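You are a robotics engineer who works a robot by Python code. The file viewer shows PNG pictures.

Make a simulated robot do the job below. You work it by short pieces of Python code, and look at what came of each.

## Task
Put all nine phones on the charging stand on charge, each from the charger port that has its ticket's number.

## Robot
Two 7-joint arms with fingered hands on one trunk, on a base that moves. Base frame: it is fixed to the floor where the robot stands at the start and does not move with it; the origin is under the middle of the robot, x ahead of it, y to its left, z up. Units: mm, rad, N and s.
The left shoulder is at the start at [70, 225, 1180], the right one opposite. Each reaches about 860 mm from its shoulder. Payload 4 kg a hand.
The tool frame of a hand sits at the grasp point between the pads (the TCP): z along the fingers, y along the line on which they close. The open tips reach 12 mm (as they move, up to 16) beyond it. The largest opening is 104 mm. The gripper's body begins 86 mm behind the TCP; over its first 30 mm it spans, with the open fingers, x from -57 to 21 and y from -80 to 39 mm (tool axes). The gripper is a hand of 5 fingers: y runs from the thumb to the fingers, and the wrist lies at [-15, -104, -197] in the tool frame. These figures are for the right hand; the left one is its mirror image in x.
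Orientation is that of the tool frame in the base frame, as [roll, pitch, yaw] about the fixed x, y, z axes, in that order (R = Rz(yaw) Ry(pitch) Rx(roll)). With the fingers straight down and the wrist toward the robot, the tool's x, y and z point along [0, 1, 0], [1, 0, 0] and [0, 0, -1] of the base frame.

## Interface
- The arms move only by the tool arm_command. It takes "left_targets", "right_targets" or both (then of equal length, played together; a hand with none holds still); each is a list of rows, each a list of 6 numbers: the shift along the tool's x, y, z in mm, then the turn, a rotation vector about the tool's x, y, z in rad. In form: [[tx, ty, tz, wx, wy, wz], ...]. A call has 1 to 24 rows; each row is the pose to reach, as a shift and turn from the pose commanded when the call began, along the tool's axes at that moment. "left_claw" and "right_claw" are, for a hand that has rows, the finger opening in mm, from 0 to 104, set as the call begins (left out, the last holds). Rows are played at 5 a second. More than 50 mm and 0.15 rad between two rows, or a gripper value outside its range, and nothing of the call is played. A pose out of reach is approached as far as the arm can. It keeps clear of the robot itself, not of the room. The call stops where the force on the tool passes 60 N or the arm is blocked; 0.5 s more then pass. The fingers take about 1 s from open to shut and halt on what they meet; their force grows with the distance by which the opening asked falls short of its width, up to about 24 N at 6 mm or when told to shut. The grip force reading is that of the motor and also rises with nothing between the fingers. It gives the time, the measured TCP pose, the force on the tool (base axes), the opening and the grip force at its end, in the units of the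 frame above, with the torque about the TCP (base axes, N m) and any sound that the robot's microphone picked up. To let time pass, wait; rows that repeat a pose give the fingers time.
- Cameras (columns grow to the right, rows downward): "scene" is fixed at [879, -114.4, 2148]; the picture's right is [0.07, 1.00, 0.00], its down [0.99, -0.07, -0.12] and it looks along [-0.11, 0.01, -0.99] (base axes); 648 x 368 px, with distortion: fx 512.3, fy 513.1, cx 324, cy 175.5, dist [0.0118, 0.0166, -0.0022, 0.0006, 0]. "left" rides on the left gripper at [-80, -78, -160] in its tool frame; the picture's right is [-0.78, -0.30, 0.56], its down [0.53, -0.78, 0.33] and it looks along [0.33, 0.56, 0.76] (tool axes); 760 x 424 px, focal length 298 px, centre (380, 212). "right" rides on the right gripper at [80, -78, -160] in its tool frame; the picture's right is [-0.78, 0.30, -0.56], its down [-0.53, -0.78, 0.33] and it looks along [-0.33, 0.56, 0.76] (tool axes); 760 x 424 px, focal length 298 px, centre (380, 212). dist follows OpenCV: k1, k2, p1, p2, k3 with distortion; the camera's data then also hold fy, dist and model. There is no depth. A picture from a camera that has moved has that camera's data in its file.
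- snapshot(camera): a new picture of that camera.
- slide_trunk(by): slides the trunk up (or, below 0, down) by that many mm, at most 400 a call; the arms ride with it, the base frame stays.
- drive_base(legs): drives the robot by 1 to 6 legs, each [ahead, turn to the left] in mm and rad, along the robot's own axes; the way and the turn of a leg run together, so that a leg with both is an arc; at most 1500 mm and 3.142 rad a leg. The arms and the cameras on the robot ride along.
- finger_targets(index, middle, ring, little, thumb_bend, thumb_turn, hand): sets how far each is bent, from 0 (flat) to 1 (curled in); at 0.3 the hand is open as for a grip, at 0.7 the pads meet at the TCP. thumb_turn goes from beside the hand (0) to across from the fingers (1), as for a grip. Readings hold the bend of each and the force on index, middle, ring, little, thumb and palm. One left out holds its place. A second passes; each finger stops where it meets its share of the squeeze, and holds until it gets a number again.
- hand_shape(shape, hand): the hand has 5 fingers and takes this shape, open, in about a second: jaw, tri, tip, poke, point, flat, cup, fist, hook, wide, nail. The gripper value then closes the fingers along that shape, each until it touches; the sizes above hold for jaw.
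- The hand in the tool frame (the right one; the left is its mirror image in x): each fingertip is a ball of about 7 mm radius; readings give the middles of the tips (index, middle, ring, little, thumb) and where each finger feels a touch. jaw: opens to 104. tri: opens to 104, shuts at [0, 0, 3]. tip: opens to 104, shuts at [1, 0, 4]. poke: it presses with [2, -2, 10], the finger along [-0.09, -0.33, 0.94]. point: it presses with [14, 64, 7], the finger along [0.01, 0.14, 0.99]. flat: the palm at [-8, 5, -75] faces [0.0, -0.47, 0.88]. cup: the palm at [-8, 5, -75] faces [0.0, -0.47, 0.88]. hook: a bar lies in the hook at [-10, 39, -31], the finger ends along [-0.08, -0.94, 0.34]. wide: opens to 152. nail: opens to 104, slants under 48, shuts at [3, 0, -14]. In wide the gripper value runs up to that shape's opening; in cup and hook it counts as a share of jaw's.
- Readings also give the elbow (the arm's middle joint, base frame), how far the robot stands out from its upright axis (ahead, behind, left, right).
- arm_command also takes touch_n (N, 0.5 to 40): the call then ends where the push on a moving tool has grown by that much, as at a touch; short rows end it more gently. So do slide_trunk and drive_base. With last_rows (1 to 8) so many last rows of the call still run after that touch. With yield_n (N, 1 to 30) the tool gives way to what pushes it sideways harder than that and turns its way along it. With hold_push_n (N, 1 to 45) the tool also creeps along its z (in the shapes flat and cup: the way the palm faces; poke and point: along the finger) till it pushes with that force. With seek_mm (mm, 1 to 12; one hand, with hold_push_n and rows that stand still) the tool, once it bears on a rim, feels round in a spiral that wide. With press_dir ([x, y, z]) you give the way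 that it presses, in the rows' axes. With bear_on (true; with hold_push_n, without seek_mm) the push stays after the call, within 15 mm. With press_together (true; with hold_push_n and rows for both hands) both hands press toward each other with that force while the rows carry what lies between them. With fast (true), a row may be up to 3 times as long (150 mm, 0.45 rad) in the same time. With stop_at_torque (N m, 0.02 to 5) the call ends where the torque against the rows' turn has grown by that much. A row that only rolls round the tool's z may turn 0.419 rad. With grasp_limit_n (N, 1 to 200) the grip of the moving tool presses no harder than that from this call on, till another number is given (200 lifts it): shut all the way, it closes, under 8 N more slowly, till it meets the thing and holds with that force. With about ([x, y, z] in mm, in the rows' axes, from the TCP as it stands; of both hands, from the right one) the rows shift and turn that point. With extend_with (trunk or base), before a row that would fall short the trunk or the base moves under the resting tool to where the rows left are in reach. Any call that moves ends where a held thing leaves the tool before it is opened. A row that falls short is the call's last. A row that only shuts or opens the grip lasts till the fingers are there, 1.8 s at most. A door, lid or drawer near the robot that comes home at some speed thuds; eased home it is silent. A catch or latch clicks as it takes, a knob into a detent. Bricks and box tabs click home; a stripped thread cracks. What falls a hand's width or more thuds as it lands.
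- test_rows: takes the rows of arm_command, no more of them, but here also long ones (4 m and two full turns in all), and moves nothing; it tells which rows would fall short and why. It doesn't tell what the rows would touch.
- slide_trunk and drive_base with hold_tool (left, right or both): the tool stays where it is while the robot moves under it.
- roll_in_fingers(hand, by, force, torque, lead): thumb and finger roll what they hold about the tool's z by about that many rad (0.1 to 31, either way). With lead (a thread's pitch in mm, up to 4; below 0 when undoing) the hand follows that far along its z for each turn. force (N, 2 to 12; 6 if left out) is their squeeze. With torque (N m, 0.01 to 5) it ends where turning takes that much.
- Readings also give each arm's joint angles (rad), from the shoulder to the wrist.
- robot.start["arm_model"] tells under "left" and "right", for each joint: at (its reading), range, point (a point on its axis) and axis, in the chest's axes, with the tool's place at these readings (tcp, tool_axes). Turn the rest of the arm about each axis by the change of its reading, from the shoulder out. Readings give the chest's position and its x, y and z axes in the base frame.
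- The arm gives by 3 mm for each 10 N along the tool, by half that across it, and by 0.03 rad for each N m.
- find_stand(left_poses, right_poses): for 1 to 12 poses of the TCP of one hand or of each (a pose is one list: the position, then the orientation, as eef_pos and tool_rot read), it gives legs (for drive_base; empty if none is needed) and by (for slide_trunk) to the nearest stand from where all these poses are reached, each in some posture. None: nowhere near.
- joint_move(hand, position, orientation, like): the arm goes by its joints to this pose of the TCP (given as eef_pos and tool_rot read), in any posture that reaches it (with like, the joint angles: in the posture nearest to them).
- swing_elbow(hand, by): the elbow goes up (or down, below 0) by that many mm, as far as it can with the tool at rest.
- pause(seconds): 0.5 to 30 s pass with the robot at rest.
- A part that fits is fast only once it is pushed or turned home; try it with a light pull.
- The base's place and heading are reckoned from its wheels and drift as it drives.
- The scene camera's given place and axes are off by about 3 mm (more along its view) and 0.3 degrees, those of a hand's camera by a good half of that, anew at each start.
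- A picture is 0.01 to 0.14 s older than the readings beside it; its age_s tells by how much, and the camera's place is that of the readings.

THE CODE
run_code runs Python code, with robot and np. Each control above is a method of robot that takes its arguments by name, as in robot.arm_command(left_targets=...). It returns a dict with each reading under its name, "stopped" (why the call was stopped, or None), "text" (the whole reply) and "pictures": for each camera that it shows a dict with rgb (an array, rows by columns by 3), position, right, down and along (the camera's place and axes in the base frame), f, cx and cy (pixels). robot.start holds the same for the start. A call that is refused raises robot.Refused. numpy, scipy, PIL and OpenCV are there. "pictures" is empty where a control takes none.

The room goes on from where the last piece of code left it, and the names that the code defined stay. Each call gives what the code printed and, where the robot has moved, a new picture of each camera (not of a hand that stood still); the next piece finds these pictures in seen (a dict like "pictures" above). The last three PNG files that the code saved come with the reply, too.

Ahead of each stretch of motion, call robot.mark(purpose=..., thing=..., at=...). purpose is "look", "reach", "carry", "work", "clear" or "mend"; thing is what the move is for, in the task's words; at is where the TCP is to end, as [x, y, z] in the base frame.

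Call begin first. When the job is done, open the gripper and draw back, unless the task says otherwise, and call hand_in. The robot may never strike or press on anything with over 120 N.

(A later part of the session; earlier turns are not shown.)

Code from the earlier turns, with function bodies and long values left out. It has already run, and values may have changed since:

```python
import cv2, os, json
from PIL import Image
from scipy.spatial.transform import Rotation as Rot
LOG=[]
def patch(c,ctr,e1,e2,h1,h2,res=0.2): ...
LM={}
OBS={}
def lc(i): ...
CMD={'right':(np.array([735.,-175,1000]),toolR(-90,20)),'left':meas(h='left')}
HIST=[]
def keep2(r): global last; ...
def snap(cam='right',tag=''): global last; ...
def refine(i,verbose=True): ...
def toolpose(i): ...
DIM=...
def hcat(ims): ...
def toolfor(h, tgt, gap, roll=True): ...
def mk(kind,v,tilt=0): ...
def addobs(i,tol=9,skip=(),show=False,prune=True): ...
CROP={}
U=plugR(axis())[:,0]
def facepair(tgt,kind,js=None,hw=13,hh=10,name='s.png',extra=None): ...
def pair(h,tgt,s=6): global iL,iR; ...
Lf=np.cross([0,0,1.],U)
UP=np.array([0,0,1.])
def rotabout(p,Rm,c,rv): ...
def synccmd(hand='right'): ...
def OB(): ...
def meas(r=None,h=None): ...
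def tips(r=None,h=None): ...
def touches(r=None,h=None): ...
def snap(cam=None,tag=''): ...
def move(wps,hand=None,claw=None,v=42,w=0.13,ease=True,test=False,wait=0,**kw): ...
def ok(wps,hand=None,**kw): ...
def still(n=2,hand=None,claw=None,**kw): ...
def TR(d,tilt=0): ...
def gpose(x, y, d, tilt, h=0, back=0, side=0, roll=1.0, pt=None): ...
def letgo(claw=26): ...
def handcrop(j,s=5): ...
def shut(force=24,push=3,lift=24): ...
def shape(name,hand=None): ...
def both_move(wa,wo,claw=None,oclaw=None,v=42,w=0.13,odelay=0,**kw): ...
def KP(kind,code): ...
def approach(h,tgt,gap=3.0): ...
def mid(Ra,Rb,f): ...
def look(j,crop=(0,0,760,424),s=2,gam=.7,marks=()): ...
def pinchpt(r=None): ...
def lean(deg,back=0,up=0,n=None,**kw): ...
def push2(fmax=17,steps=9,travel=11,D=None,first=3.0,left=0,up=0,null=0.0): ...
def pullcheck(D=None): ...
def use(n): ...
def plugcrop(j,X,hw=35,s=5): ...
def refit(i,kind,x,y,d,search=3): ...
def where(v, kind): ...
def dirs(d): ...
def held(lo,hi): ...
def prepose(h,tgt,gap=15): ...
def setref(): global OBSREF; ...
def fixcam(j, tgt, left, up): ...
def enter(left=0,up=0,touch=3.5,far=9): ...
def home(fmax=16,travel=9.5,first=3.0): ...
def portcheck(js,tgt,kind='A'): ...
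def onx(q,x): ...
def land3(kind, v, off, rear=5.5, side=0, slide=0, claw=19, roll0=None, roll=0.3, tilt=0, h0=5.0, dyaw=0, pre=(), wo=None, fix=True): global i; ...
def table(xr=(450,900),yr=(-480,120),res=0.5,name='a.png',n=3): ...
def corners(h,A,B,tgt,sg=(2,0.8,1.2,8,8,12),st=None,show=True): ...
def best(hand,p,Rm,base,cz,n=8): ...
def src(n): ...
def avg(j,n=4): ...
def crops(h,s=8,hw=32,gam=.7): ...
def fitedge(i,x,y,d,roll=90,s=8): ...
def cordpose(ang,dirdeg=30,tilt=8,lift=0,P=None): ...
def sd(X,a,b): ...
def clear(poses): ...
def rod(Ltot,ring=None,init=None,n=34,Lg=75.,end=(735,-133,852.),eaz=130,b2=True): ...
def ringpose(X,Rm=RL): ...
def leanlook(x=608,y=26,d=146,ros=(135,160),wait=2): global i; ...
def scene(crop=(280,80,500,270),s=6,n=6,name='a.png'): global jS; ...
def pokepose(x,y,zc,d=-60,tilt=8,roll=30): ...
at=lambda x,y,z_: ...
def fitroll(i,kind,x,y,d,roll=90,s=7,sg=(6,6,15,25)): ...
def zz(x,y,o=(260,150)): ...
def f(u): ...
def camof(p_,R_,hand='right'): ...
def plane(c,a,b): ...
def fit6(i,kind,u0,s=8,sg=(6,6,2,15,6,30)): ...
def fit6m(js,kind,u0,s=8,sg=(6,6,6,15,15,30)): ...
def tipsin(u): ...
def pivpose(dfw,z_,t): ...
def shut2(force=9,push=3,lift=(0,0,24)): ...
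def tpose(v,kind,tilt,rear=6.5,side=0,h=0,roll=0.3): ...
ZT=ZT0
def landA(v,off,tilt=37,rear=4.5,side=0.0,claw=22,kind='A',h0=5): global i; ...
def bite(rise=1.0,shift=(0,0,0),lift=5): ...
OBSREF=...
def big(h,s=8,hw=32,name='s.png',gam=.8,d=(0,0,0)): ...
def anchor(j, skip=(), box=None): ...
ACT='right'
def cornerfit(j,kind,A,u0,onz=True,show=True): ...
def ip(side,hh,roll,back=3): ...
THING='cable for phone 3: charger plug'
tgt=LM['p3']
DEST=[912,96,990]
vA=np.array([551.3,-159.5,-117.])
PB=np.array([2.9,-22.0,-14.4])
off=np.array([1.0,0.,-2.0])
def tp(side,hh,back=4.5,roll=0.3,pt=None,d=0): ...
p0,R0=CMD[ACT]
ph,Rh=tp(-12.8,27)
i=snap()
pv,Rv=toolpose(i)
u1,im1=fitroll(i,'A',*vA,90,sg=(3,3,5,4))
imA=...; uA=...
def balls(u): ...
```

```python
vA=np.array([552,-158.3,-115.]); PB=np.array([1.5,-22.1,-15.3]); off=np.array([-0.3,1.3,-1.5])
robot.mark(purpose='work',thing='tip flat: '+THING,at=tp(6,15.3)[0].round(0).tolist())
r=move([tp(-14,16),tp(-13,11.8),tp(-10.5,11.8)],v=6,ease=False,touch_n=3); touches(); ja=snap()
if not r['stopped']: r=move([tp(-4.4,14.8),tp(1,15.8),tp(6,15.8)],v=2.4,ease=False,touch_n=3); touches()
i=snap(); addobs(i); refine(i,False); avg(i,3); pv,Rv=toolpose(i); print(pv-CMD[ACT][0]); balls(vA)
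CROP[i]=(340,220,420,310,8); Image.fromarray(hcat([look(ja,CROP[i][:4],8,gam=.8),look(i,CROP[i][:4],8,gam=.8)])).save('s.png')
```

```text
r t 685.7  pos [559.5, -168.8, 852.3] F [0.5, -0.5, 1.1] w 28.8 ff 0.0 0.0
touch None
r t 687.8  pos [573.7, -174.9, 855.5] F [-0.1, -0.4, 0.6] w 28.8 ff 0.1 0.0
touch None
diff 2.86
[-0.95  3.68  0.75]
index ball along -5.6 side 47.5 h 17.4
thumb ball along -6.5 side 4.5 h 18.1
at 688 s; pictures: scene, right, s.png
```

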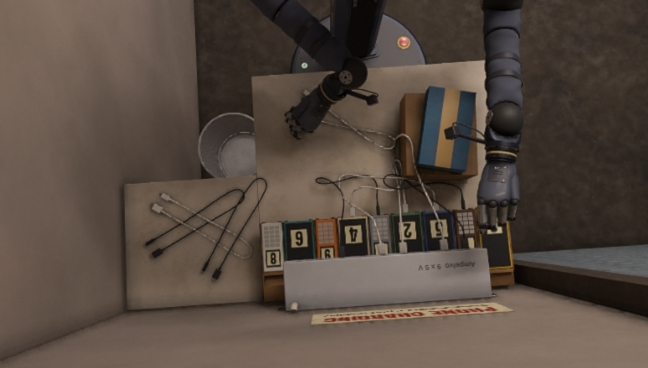

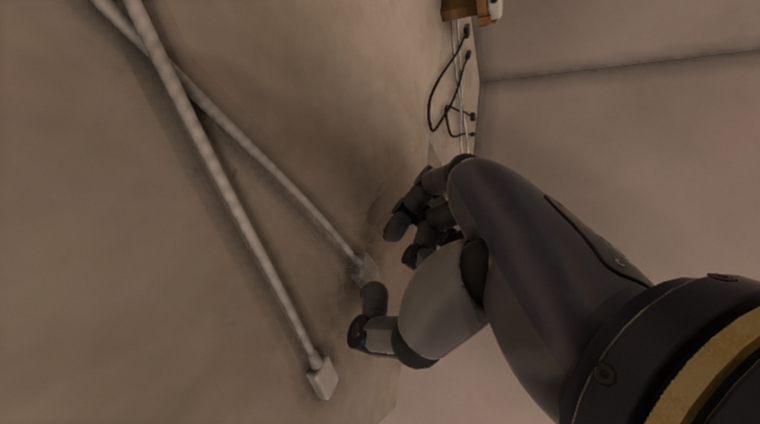

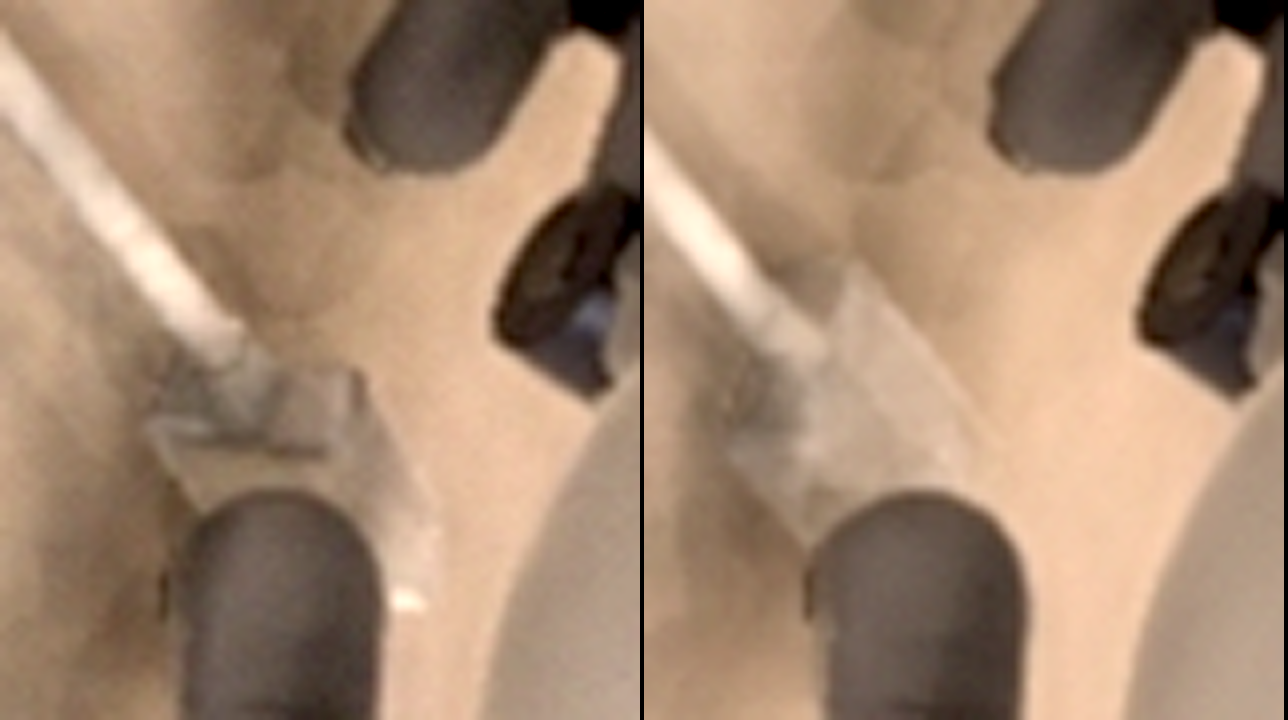

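```python
avg(i,8)
CROP[i]=(335,240,405,310,10)
a=LOG[i]['c']['rgb'][240:310,335:405].astype(np.float32); a=cv2.resize(a,None,fx=10,fy=10,interpolation=cv2.INTER_CUBIC); g=a.mean(2); lo,hi=np.percentile(g,25),np.percentile(g,99)
im1=(255*np.clip((a-lo*a.mean((0,1))/g.mean())/(hi-lo),0,1)).astype(np.uint8)
Image.fromarray(hcat([im1,look(i,(290,340,360,410),10)])).save('s.png')
```

```text
diff 1.22
at 688 s; pictures: s.png
```

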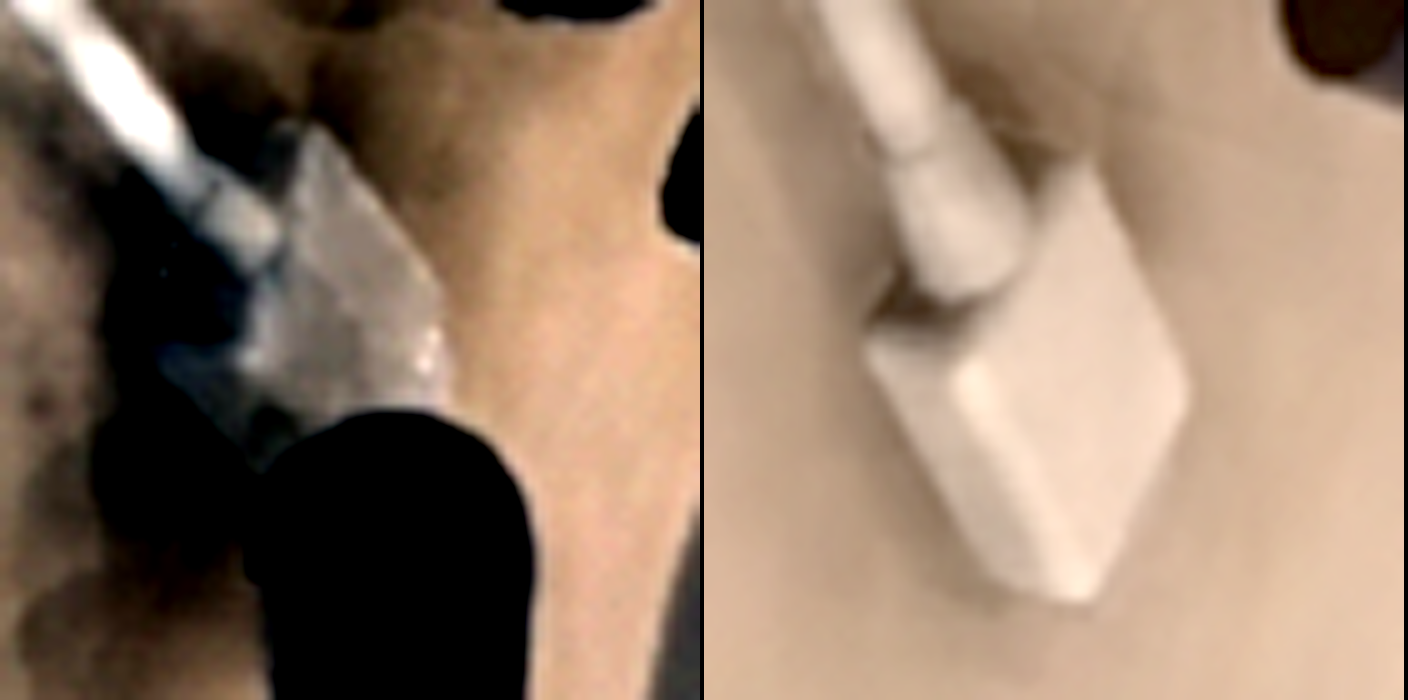

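```python
uA,imA=cornerfit(i,'A',{'RL':(315,125),'RR':(250,360),'RRb':(160,355),'FL':(445,300,1.5),'RLb':(268,125,2)},[563,-163,-115,0])
balls(uA); v,off,im=refit(i,'A',*uA[:3],search=1.5); Image.fromarray(hcat([imA,im])).save('s.png')
```

```text
A fit [ 570.2 -166.6 -112.2   -3.     1.6] res 2.4
index ball along -4.1 side 27.7 h 17.4
thumb ball along -7.1 side -15.3 h 18.1
plug [ 571.26 -165.73 -110.69] off [-0.95  3.68  0.75]
at 688 s; pictures: s.png
```

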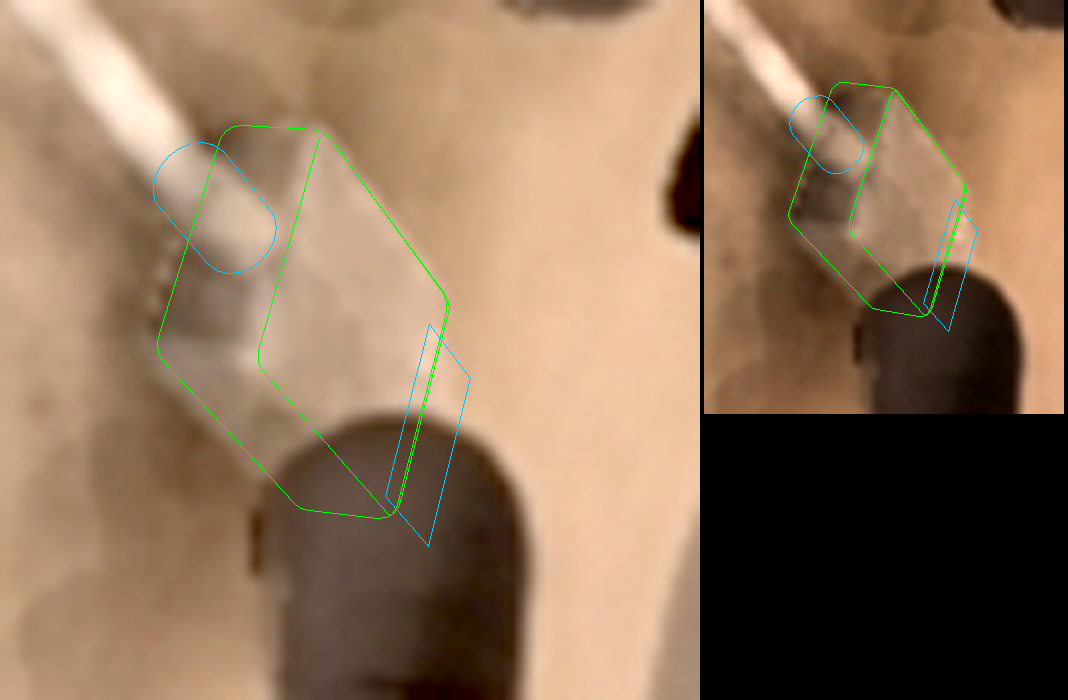

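```python
robot.mark(purpose='reach',thing=THING,at=[571,-166,847])
v=np.array([570.7,-166.2,-111.5]); off=np.array([-0.7,2.8,0])
v,off=landA(v,off,tilt=39,rear=4.5,side=0,claw=22)
```

```text
r t 689.2  pos [569.0, -173.4, 853.4] F [-0.5, 0.0, -0.3] w 22.0 ff 0.0 0.0
plug [ 570.64 -166.03 -111.86] off [-0.77  3.18  0.43]
pads from rear, side, height [ 5.7  0.2 13.5]
r t 690.3 stopped in row 3 touch pos [569.6, -171.5, 850.1] F [-0.3, 0.1, -0.4] w 22.8 ff 0.0 0.2
tips [  2.9  18.9 -14. ] [  2.  -19.3 -15.1]
touch None
plug [ 571.45 -167.37 -109.57] off [-0.96  3.01 -1.25]
pads from rear, side, height [ 3.4 -0.7  8.9]
hand dir -111.9
at 690 s; pictures: scene, right, s.png
```

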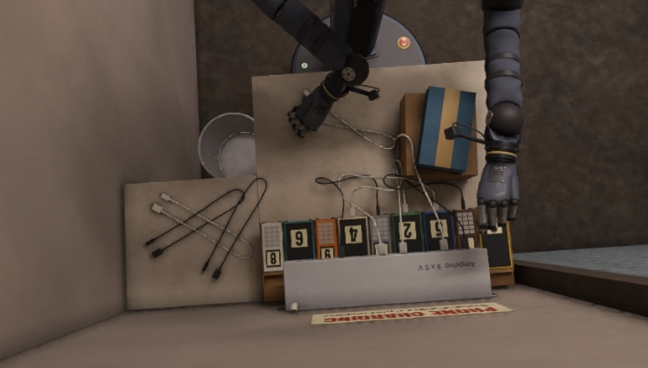

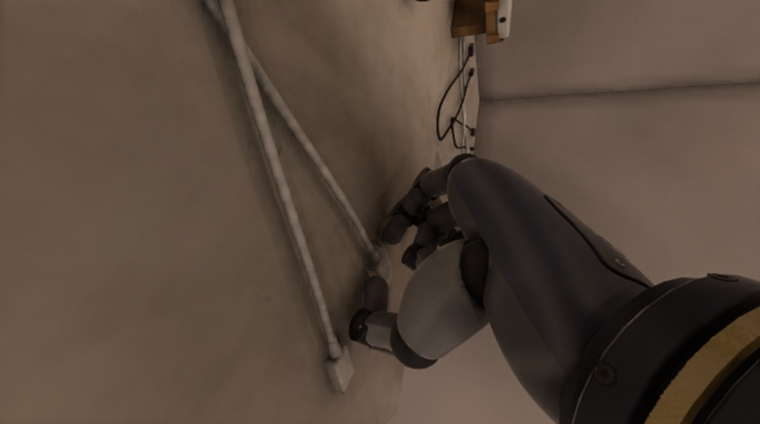

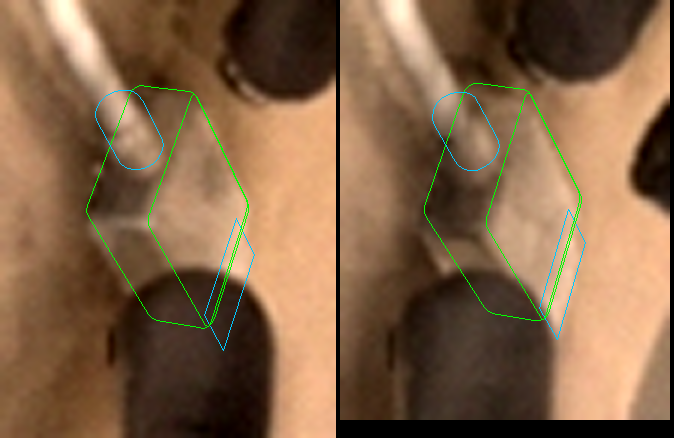

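```python
print(CMD[ACT][0],synccmd(ACT),meas()[0])
def bite2(rise=0.4,shift=(0,0,0),lift=5):
    p0,R0=CMD[ACT]
    r=move([(p0+[0,0,rise]+shift,R0)],v=2,ease=False,claw=0,grasp_limit_n=5)
    r=still(1,claw=0,grasp_limit_n=5); tips(); touches(); ia=snap()
    r=still(2,claw=0,grasp_limit_n=22); tips(); touches(); ib=snap()
    robot.mark(purpose='carry',thing=THING,at=DEST)
    p0,R0=CMD[ACT]; r=move([(p0+[0,0,lift],R0)],v=2.5,ease=False); tips(); touches(); ic=snap()
    Image.fromarray(hcat([handcrop(j) for j in (ia,ib,ic)])).save('t.png'); return ic
dv,lv=dirs(-111)
ic=bite2(0.3,shift=0.6*dv+0.5*lv)
```

```text
cmd-meas [-0.4 -0.2 -1.6] my cmd-meas [ 1.2 -1.   0. ]
[ 570.76 -172.49  850.1 ] [ 569.18 -171.67  848.52] [ 569.6 -171.5  850.1]
r t 691.6  pos [568.5, -172.1, 849.3] F [-0.7, 0.7, 0.4] w 12.1 ff 3.9 4.0
r t 692.1  pos [568.5, -172.1, 849.3] F [-0.2, -0.5, 1.2] w 11.8 ff 4.4 4.4
tips [  3.   12.7 -14.4] [  2.4 -14.9 -15.4]
touch [(0, [2.1, 7.2, -11.2], [578, -167, 857]), (4, [3.4, -9.0, -12.9], [564, -159, 857])]
r t 692.9  pos [568.6, -172.1, 849.5] F [-0.2, -0.3, 1.2] w 10.6 ff 18.5 18.3
tips [  4.1  11.9 -13.5] [  2.4 -14.9 -15.4]
touch [(0, [-0.3, 6.4, -9.0], [576, -169, 857]), (4, [1.6, -9.0, -10.0], [563, -162, 856])]
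r t 693.9  pos [569.9, -172.9, 856.1] F [1.0, 0.2, -0.8] w 10.0 ff 18.1 18.1
tips [  4.1  11.9 -13.5] [  2.3 -14.4 -15.1]
touch [(0, [1.0, 7.9, -8.8], [580, -170, 862]), (4, [1.1, -9.6, -10.4], [564, -162, 863])]
at 694 s; pictures: scene, right, t.png
```

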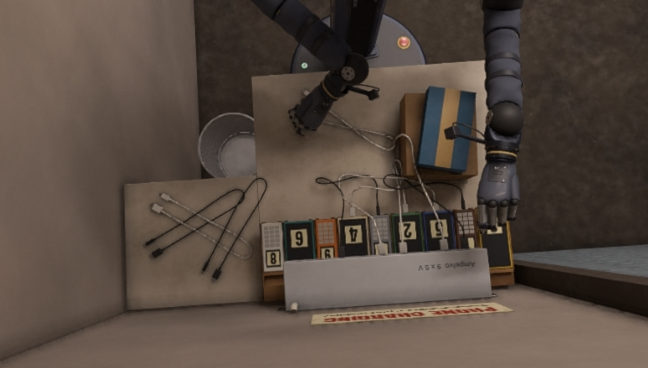

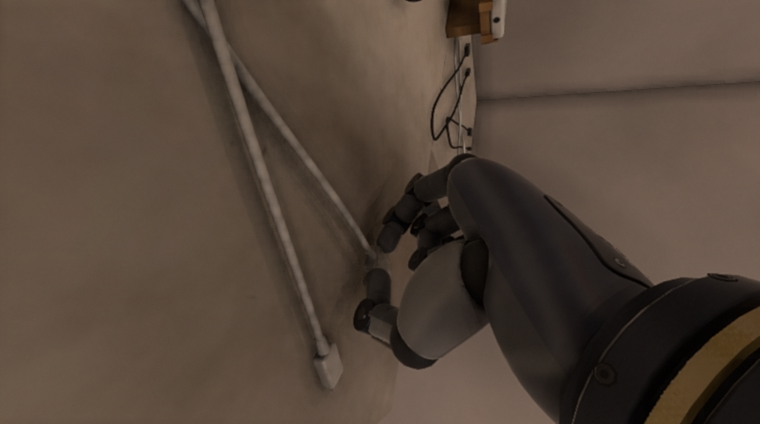

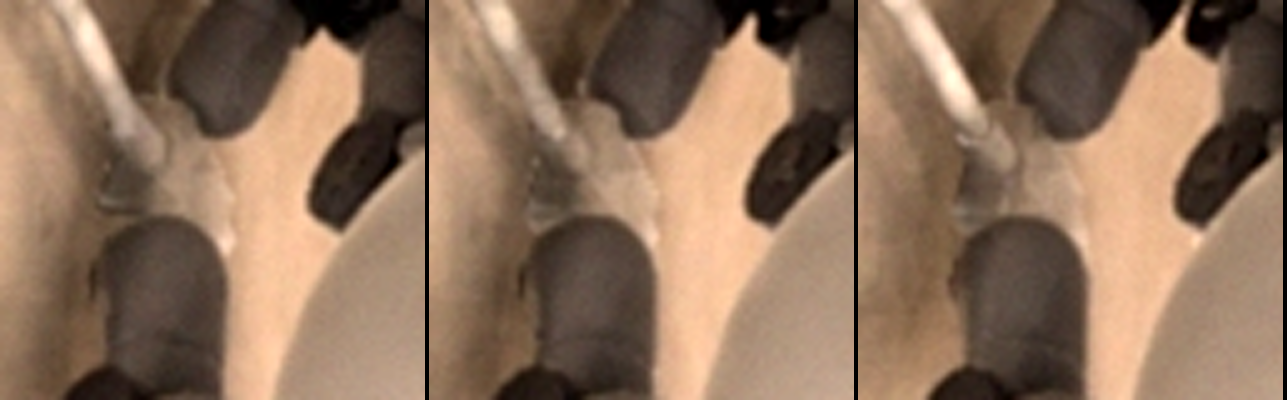

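```python
setref(); print([k for k in OBS if k[0]==OBSREF])
h=mk('A',[0,-1,-3.5,0,4,0],39); hq=mk('A',[0,-1,-3.5,0,0,0],37); pp,Rp_=toolfor(hq,tgt,15); print(pp)
p0,R0=CMD[ACT]
wa=[(np.array([588,-168,895.]),TR(-106,39)),(np.array([690,-152,975.]),TR(-78,39)),(np.array([790,-85,1045.]),TR(-45,39)),(np.array([850,0,1055.]),TR(-18,38)),(np.array([874,72,1028.]),TR(-4,37)),(pp+[-8,0,8],Rp_),(pp,Rp_)]
print(ok(wa))
robot.mark(purpose='carry',thing=THING,at=pp.round(0).tolist())
r=move(wa[:3],v=30,w=0.11); tips(); touches(); ja=snap()
Image.fromarray(hcat([handcrop(ic),handcrop(ja)])).save('t.png')
```

```text
pic 996 ['p3'] shift [ 2.4  1.6 -0.4] rot [-0.1  0.2  0.1] rms 0.02
[(996, 'p3')]
[901.14  97.21 991.65]
True
r t 697.1  pos [787.4, -84.3, 1045.7] F [0.0, 0.4, 0.3] w 10.0 ff 18.7 18.6
tips [  3.2  11.8 -13.8] [  3.2 -14.7 -14. ]
touch [(0, [0.7, 6.5, -7.9], [788, -76, 1051]), (4, [1.0, -10.4, -7.5], [776, -88, 1051])]
at 697 s; pictures: scene, right, t.png
```

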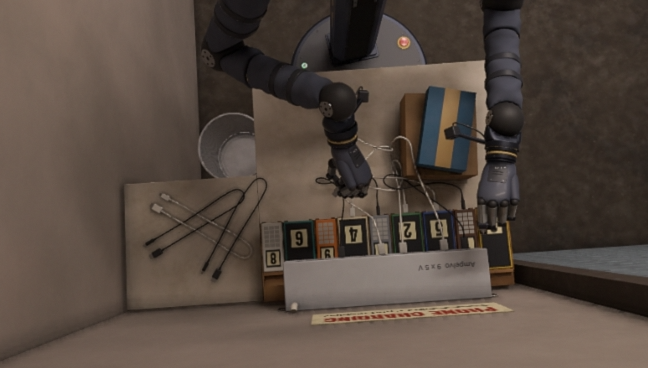

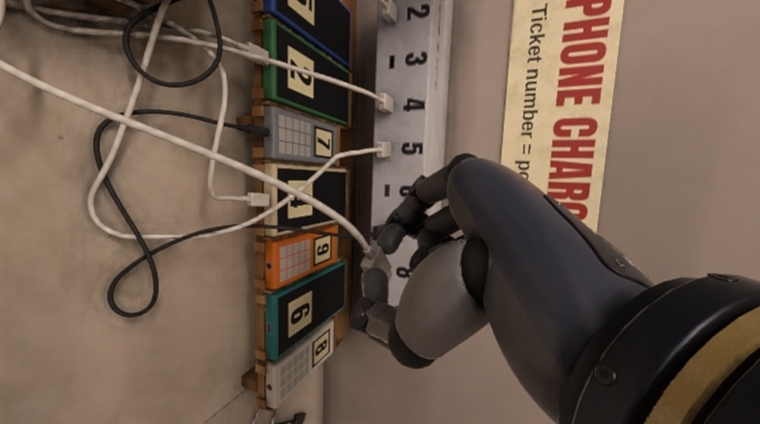

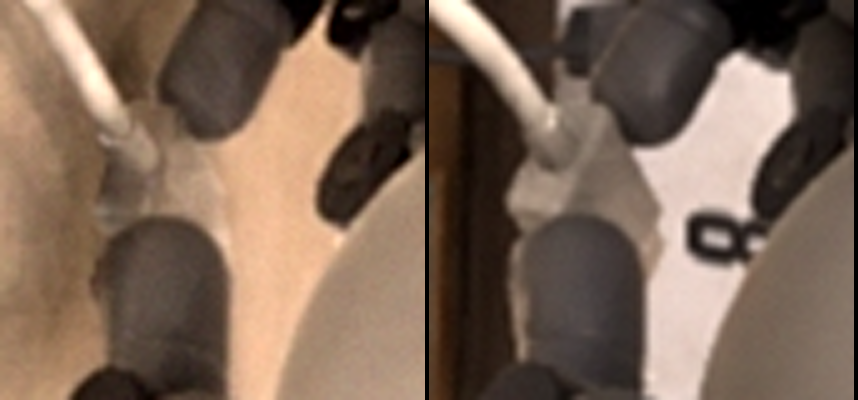

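```python
r=move(wa[3:],v=26,w=0.11); tips(); touches()
iR=snap(); iL=snap(OB()); addobs(iR); refine(iR,False); anchor(iL); print([k[1] for k in OBS if k[0]==iR],LOG[iL].get('anch')); big(h,d=(4,0,0))
```

```text
r t 700.4  pos [898.8, 97.5, 991.5] F [0.0, 0.7, -0.2] w 8.6 ff 18.6 18.6
tips [  2.5  10.7 -12.3] [  2.4 -14.8 -14.5]
touch [(0, [0.9, 6.3, -8.4], [893, 104, 998]), (4, [0.6, -9.6, -7.0], [894, 88, 997])]
['t3'] (3, array([-0.,  0., -0.]))
at 701 s; pictures: scene, right, s.png
```

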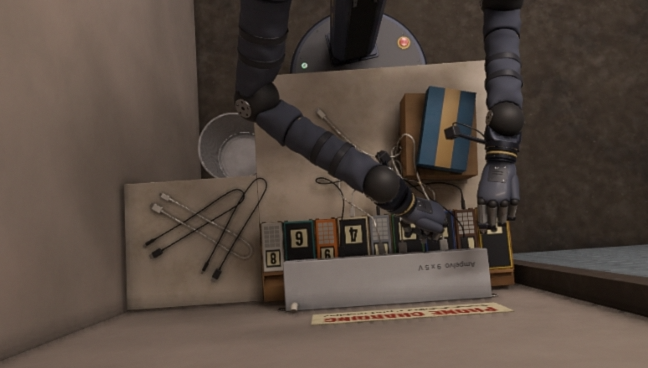

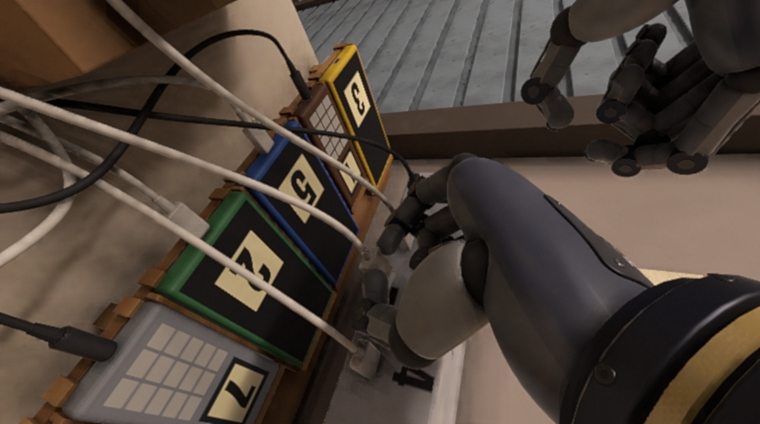

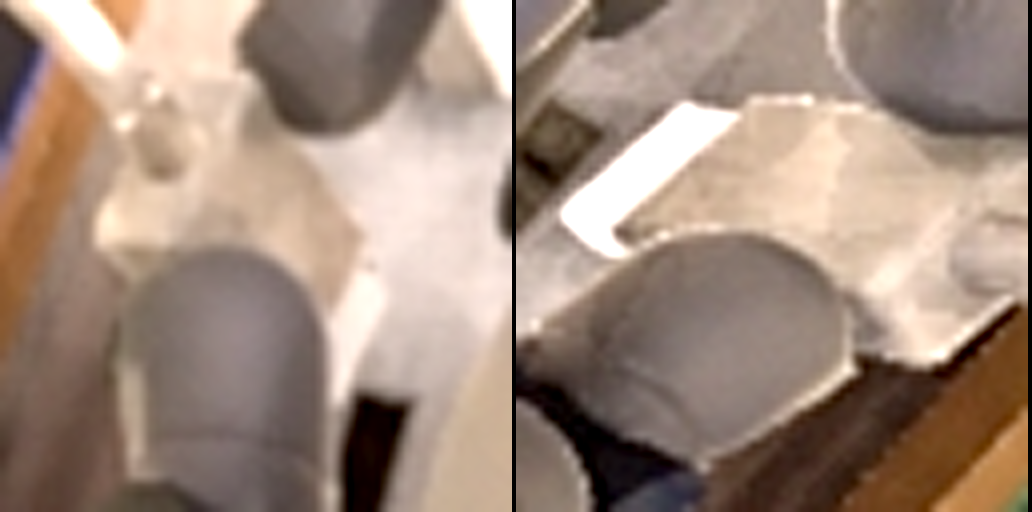

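```python
h=corners(h,{'FL':(365,235),'RL':(240,75,1.5),'RR':(180,245,2),'RRb':(97,240),'TL':(385,290,1.5)},{'FR':(750,97),'FL':(615,237),'TR':(683,103),'TL':(562,212),'RL':(868,290),'RLb':(925,365)},tgt)
facepair(tgt,'A',name='a.png',hw=15,hh=12)
```

```text
corners [ 0.16 -1.1  -3.17 -0.22  9.05  4.82] tool shift [ 1.68 -4.18 -0.16] tip [-17.34  -1.18   6.92] res 1.8
tip vs socket (in,left,up) [-15.1  -0.5   0.4] roll,pitch-up,yaw [ 4.7  7.  -0.3]
at 701 s; pictures: o.png, a.png
```

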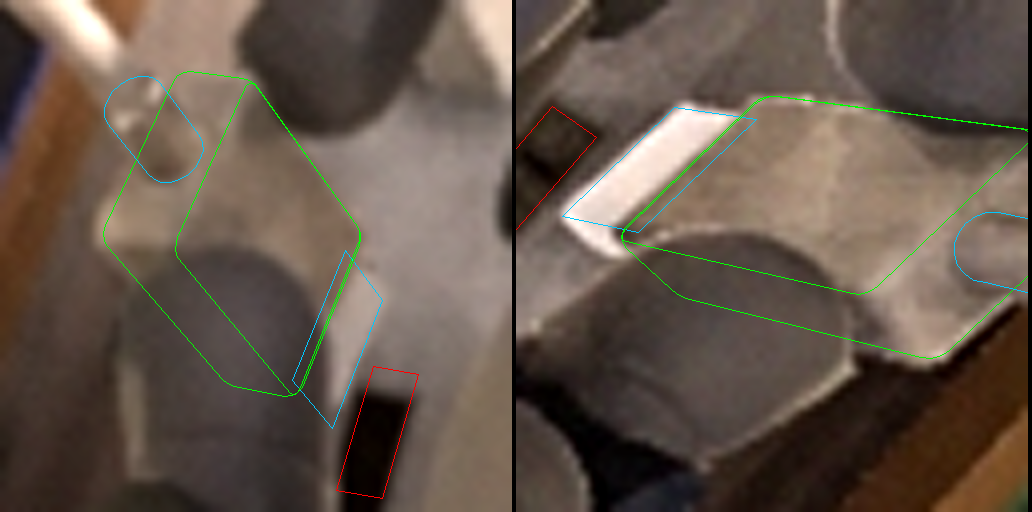

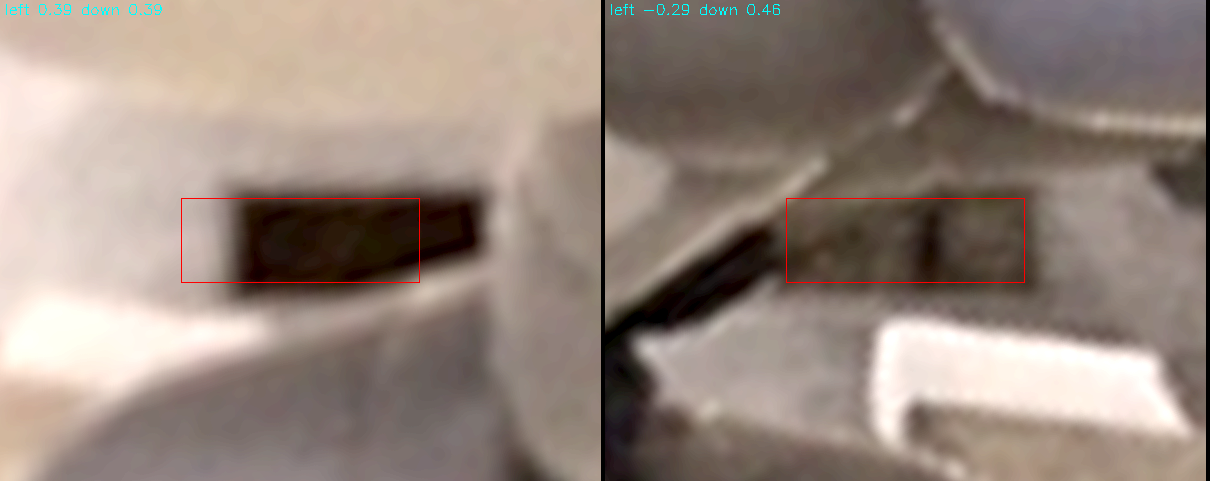

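```python
def adjust(h,fw,left,up,roll=0,pitch=0,yaw=0,v=6,touch=2.5):
    # shift the plug's tip and turn the plug about it (degrees; pitch: nose up)
    p0,R0=CMD[ACT]; c=p0+R0@h['tip']; p1,R1=rotabout(p0,R0,c,np.radians(roll*U-pitch*Lf+yaw*UP)); d=left*Lf+up*UP
    r=move([(p1+d+0.65*fw*U,R1),(p1+d+fw*U,R1)],v=v,w=0.06,touch_n=touch); tips(); return r
robot.mark(purpose='work',thing=THING,at=[912,96,989])
r=adjust(h,13,-1.0,-2.3,roll=-5,pitch=-0.5); touches(); pair(h,tgt)
```

```text
r t 701.8  pos [911.3, 97.2, 991.0] F [-0.9, 0.4, -0.9] w 8.9 ff 16.9 17.5
tips [  5.3  10.6 -14.3] [  2.4 -14.8 -14.5]
touch [(0, [1.1, 5.6, -8.3], [905, 103, 996]), (4, [1.3, -9.9, -6.7], [906, 88, 996])]
tool [912.22  98.65 989.77] cmd [914.09  95.71 989.43]
tip vs socket (in,left,up) [-4.   1.8  0.2] roll,pitch-up,yaw [-0.4  6.8  0.4]
at 702 s; pictures: scene, right, s.png
```

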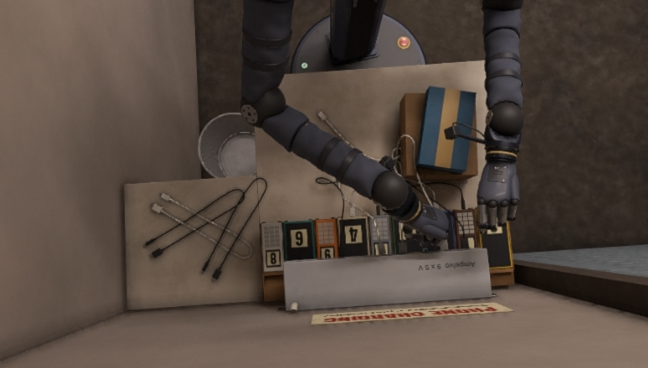

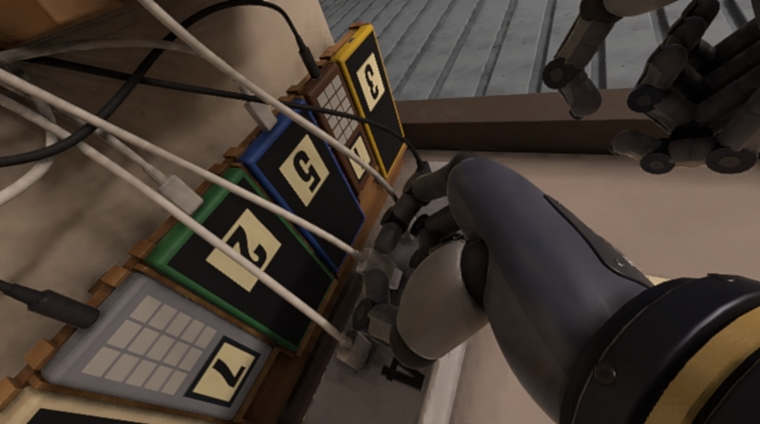

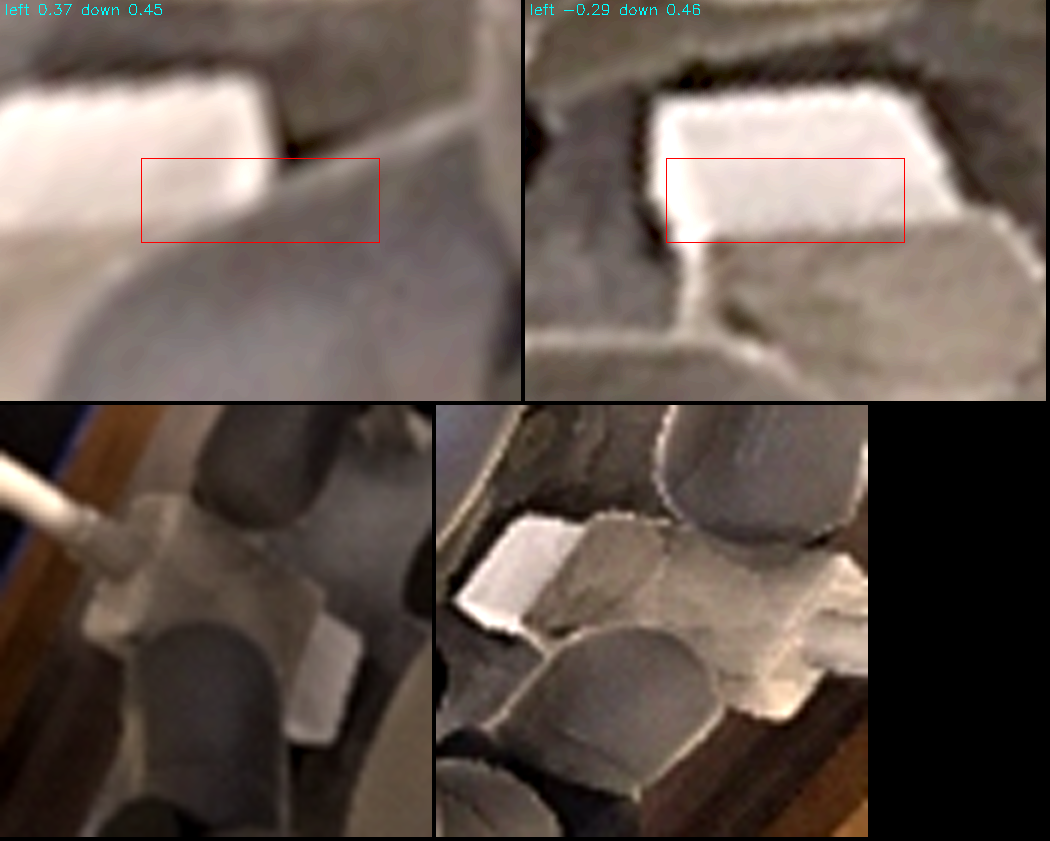

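```python
big(h,d=(2,0,0)); scene((330,110,470,260),7,n=8,name='a.png')
```

```text
at 702 s; pictures: s.png, a.png
```

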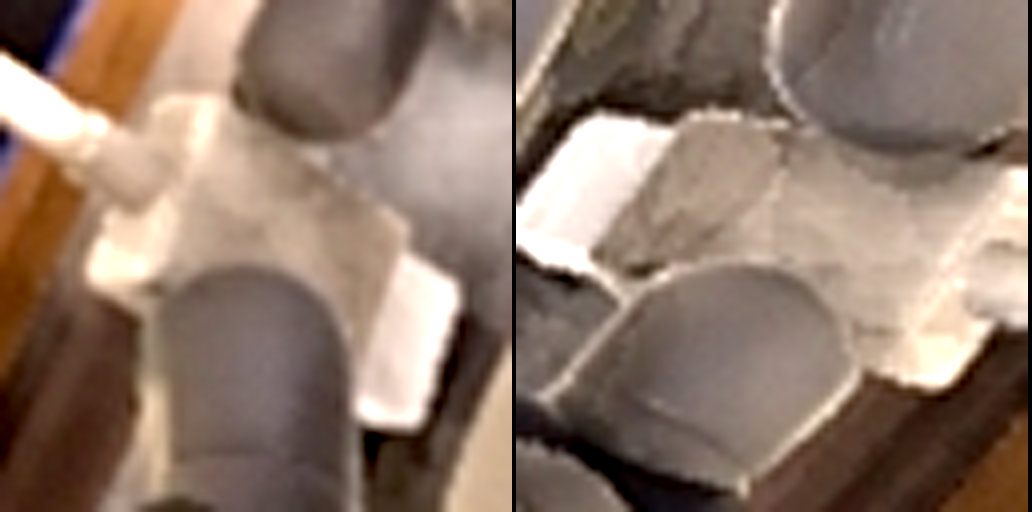

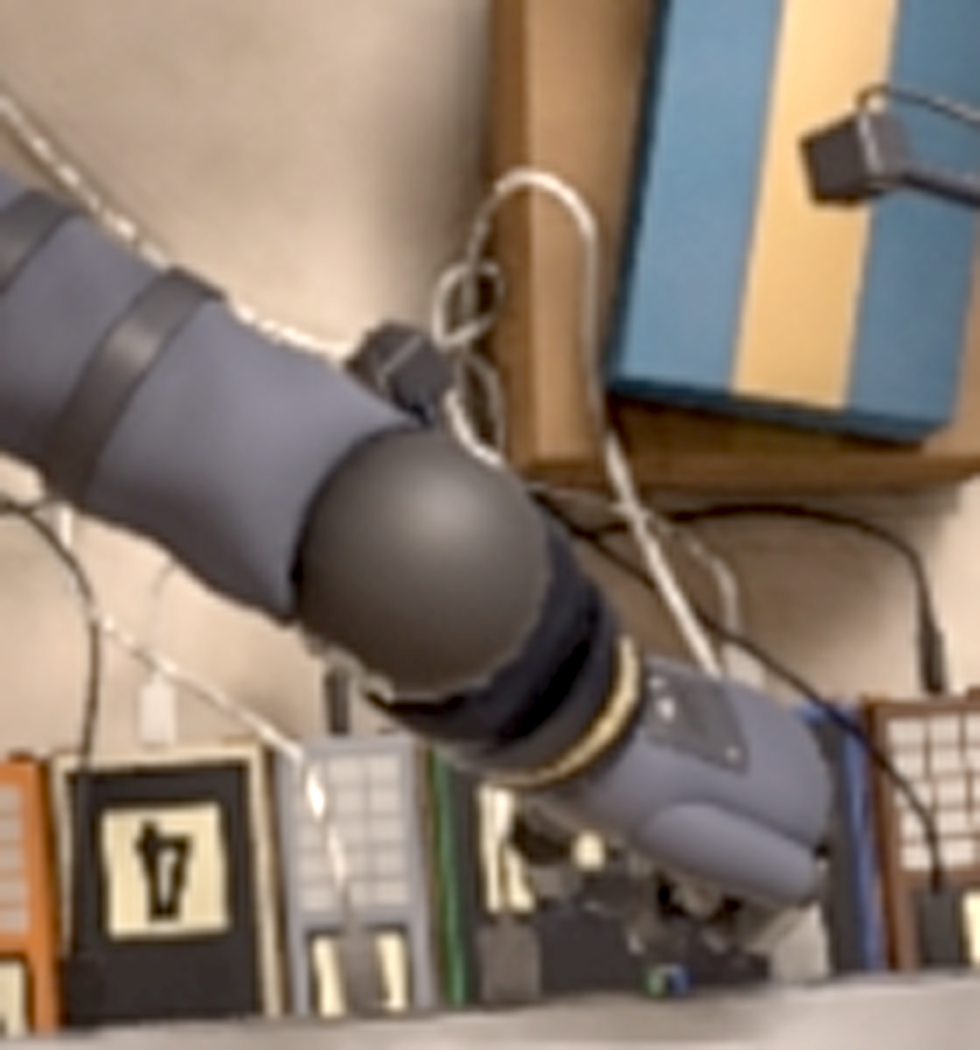

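```python
h1=mk('A',[0,-1,-3,0,25,4],39)
h=corners(h1,{'FL':(405,218),'RL':(215,97,1.5),'RR':(150,285,2),'RRb':(85,275),'TL':(458,285),'TR':(422,425),'RLb':(160,97,1.5)},{'FR':(695,112),'FL':(595,260),'TR':(592,113),'RL':(885,370,1.5),'RLb':(945,385),'RR':(1018,168,2)},tgt,sg=(2,.8,1.5,8,15,12))
r=robot.pause(seconds=0.6); keep2(r); print(r['right_force'])
Image.fromarray(look(iR,(0,0,420,424),2)).save('a.png')
```

```text
corners [ 0.01 -0.75 -2.94  4.71 27.06  2.1 ] tool shift [ 1.89 -2.9  -1.25] tip [-19.71   0.73   1.2 ] res 2.5
tip vs socket (in,left,up) [-3.6  1.3  4.8] roll,pitch-up,yaw [-3.4 24.3  7. ]
[-0.5, -0.3, 0.1]
at 702 s; pictures: scene, o.png, a.png
```

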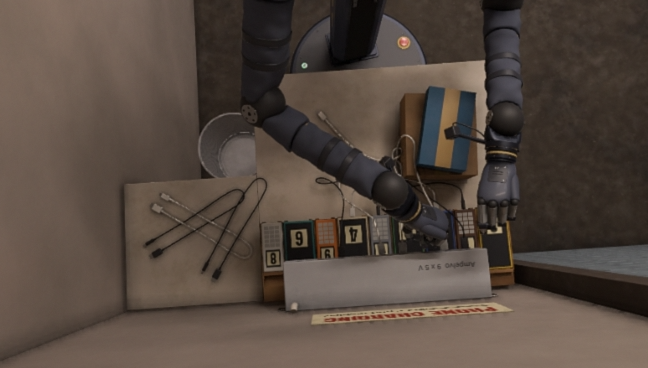

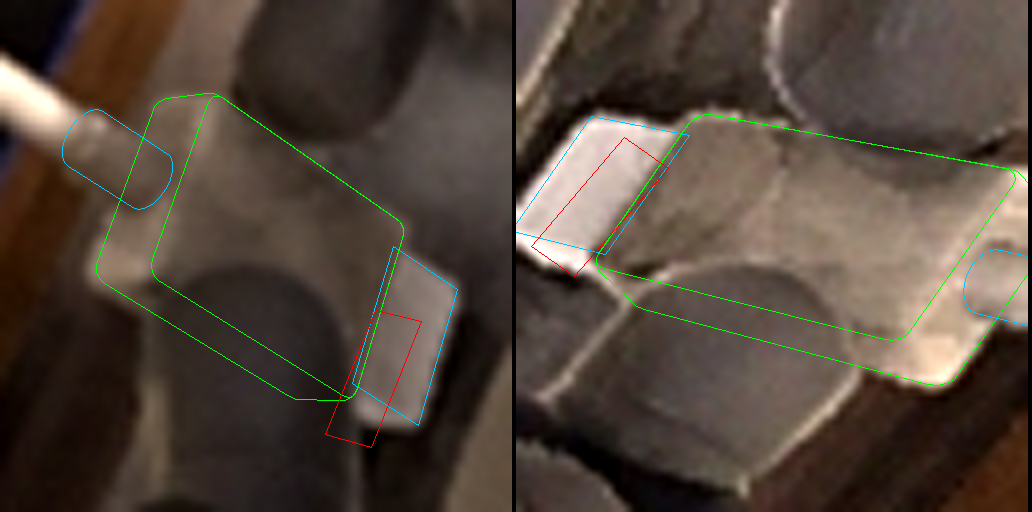

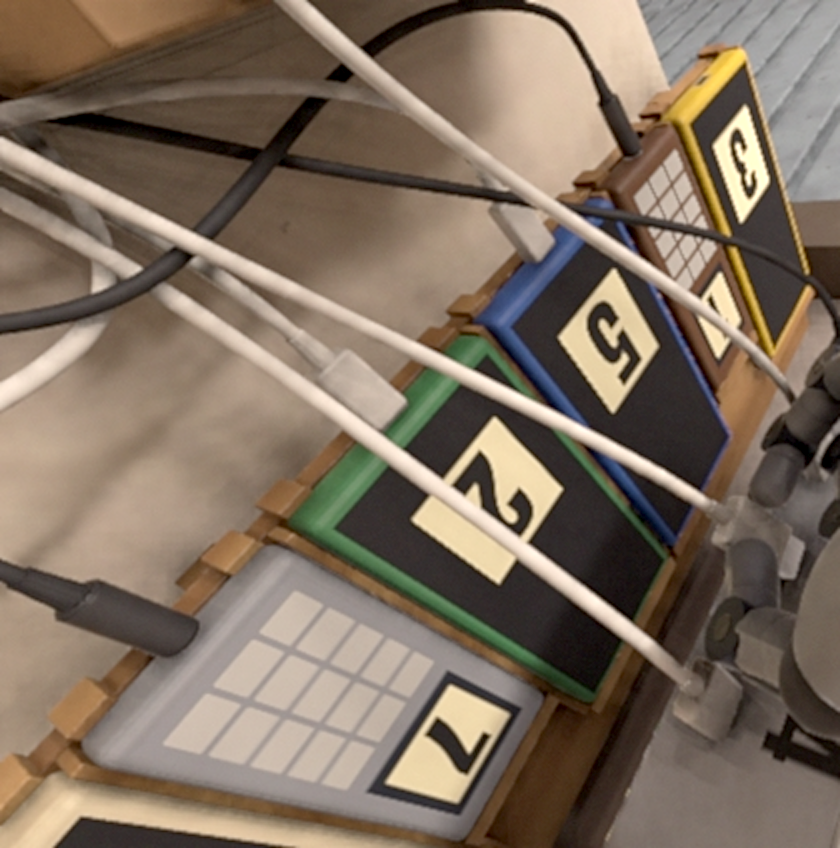

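```python
r=adjust(h,3.0,-2.0,-5.6,roll=2.5,pitch=-5.5,yaw=-4,v=3); touches(); pair(h,tgt)
```

```text
r t 703.6  pos [913.4, 96.0, 985.7] F [-0.4, 0.7, -0.4] w 8.4 ff 19.1 19.1
tips [  2.8  11.2 -13.7] [  3.8 -15.4 -14.2]
touch [(0, [0.4, 6.1, -8.3], [909, 103, 992]), (4, [0.5, -9.6, -5.6], [909, 87, 991])]
tool [915.15  98.19 984.33] cmd [916.08  95.32 985.43]
tip vs socket (in,left,up) [-1.6  2.2 -1. ] roll,pitch-up,yaw [-0.2 18.9  1.9]
at 704 s; pictures: scene, right, s.png
```

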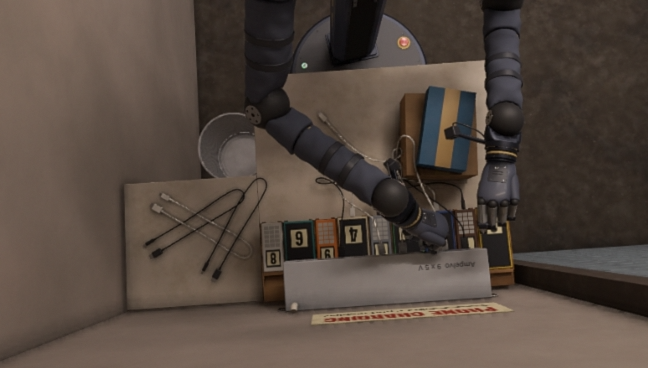

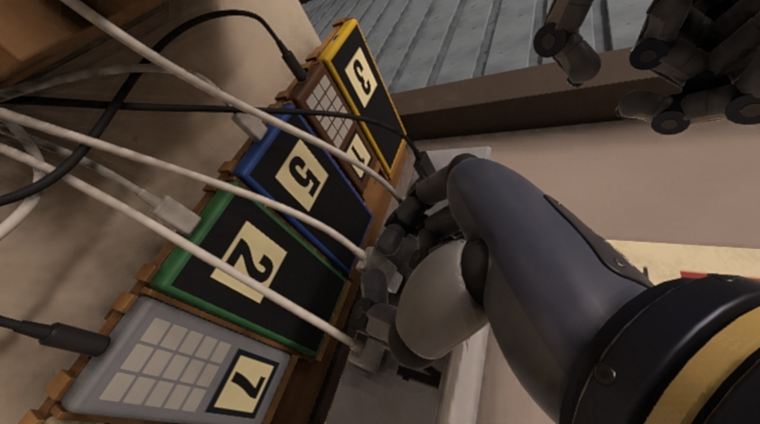

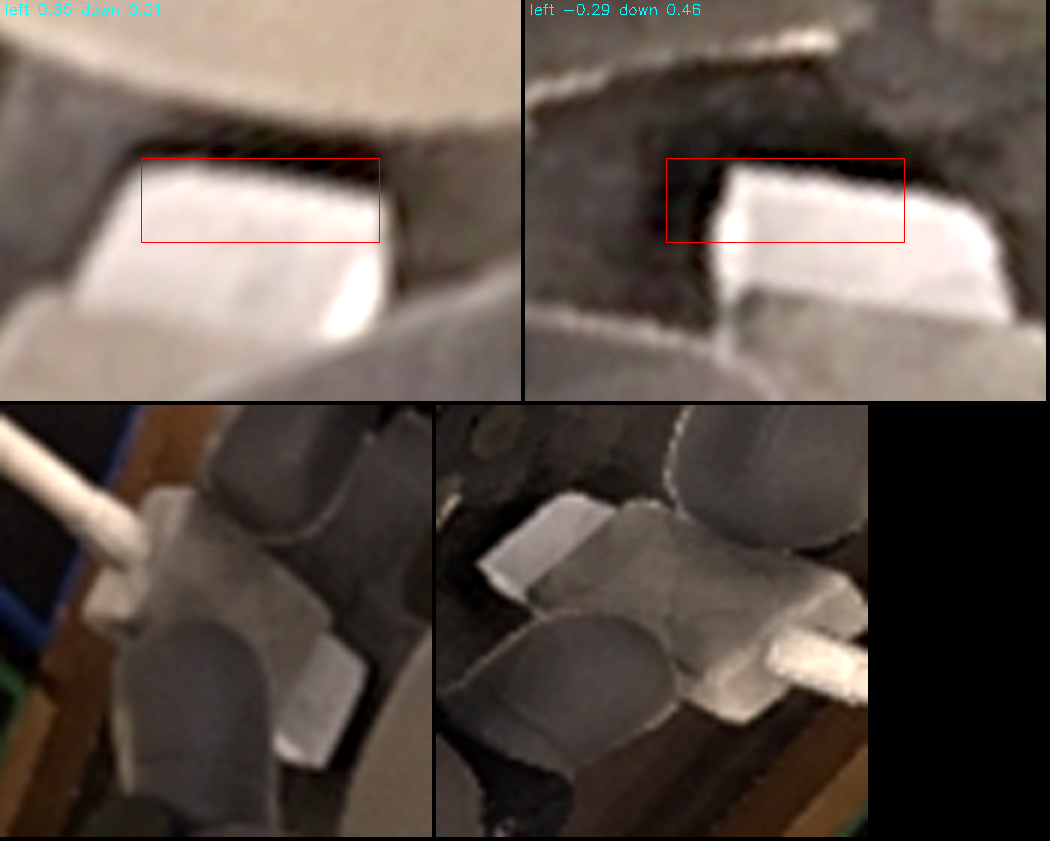

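```python
def faces(tgt,kind='A',hw=13,hh=10,n=4,name='a.png',gam=.45):
    ims=[]; res=0.05; D=DIM[kind]
    for j in (iR,iL):
        if not LOG[j].get('avgd'):
            e=LOG[j]; e['c']=dict(e['c']); e['c']['rgb']=np.mean([e['c']['rgb']]+[robot.snapshot(camera=e['cam'])['pictures'][e['cam']]['rgb'] for _ in range(n-1)],0).round().astype(np.uint8); e['avgd']=True
        c=lc(j); im,X=patch(c,tgt,[0,-1,0],[0,0,-1],hw,hh,res); g=im.astype(float); im=(255*np.clip(g/np.percentile(g,90),0,1)**gam).astype(np.uint8).copy(); cx,cy=int(hw/res),int(hh/res)
        cv2.drawMarker(im,(cx,cy),(255,0,0),cv2.MARKER_CROSS,14,1)
        d=tgt-c['position']; cv2.putText(im,'left %.2f down %.2f'%(d[1]/d[0],-d[2]/d[0]),(4,14),0,.5,(0,0,255),1); ims.append(im)
    Image.fromarray(hcat(ims)).save(name)
faces(tgt); big(h,d=(3,0,0),hw=34)
```

```text
at 704 s; pictures: a.png, s.png
```

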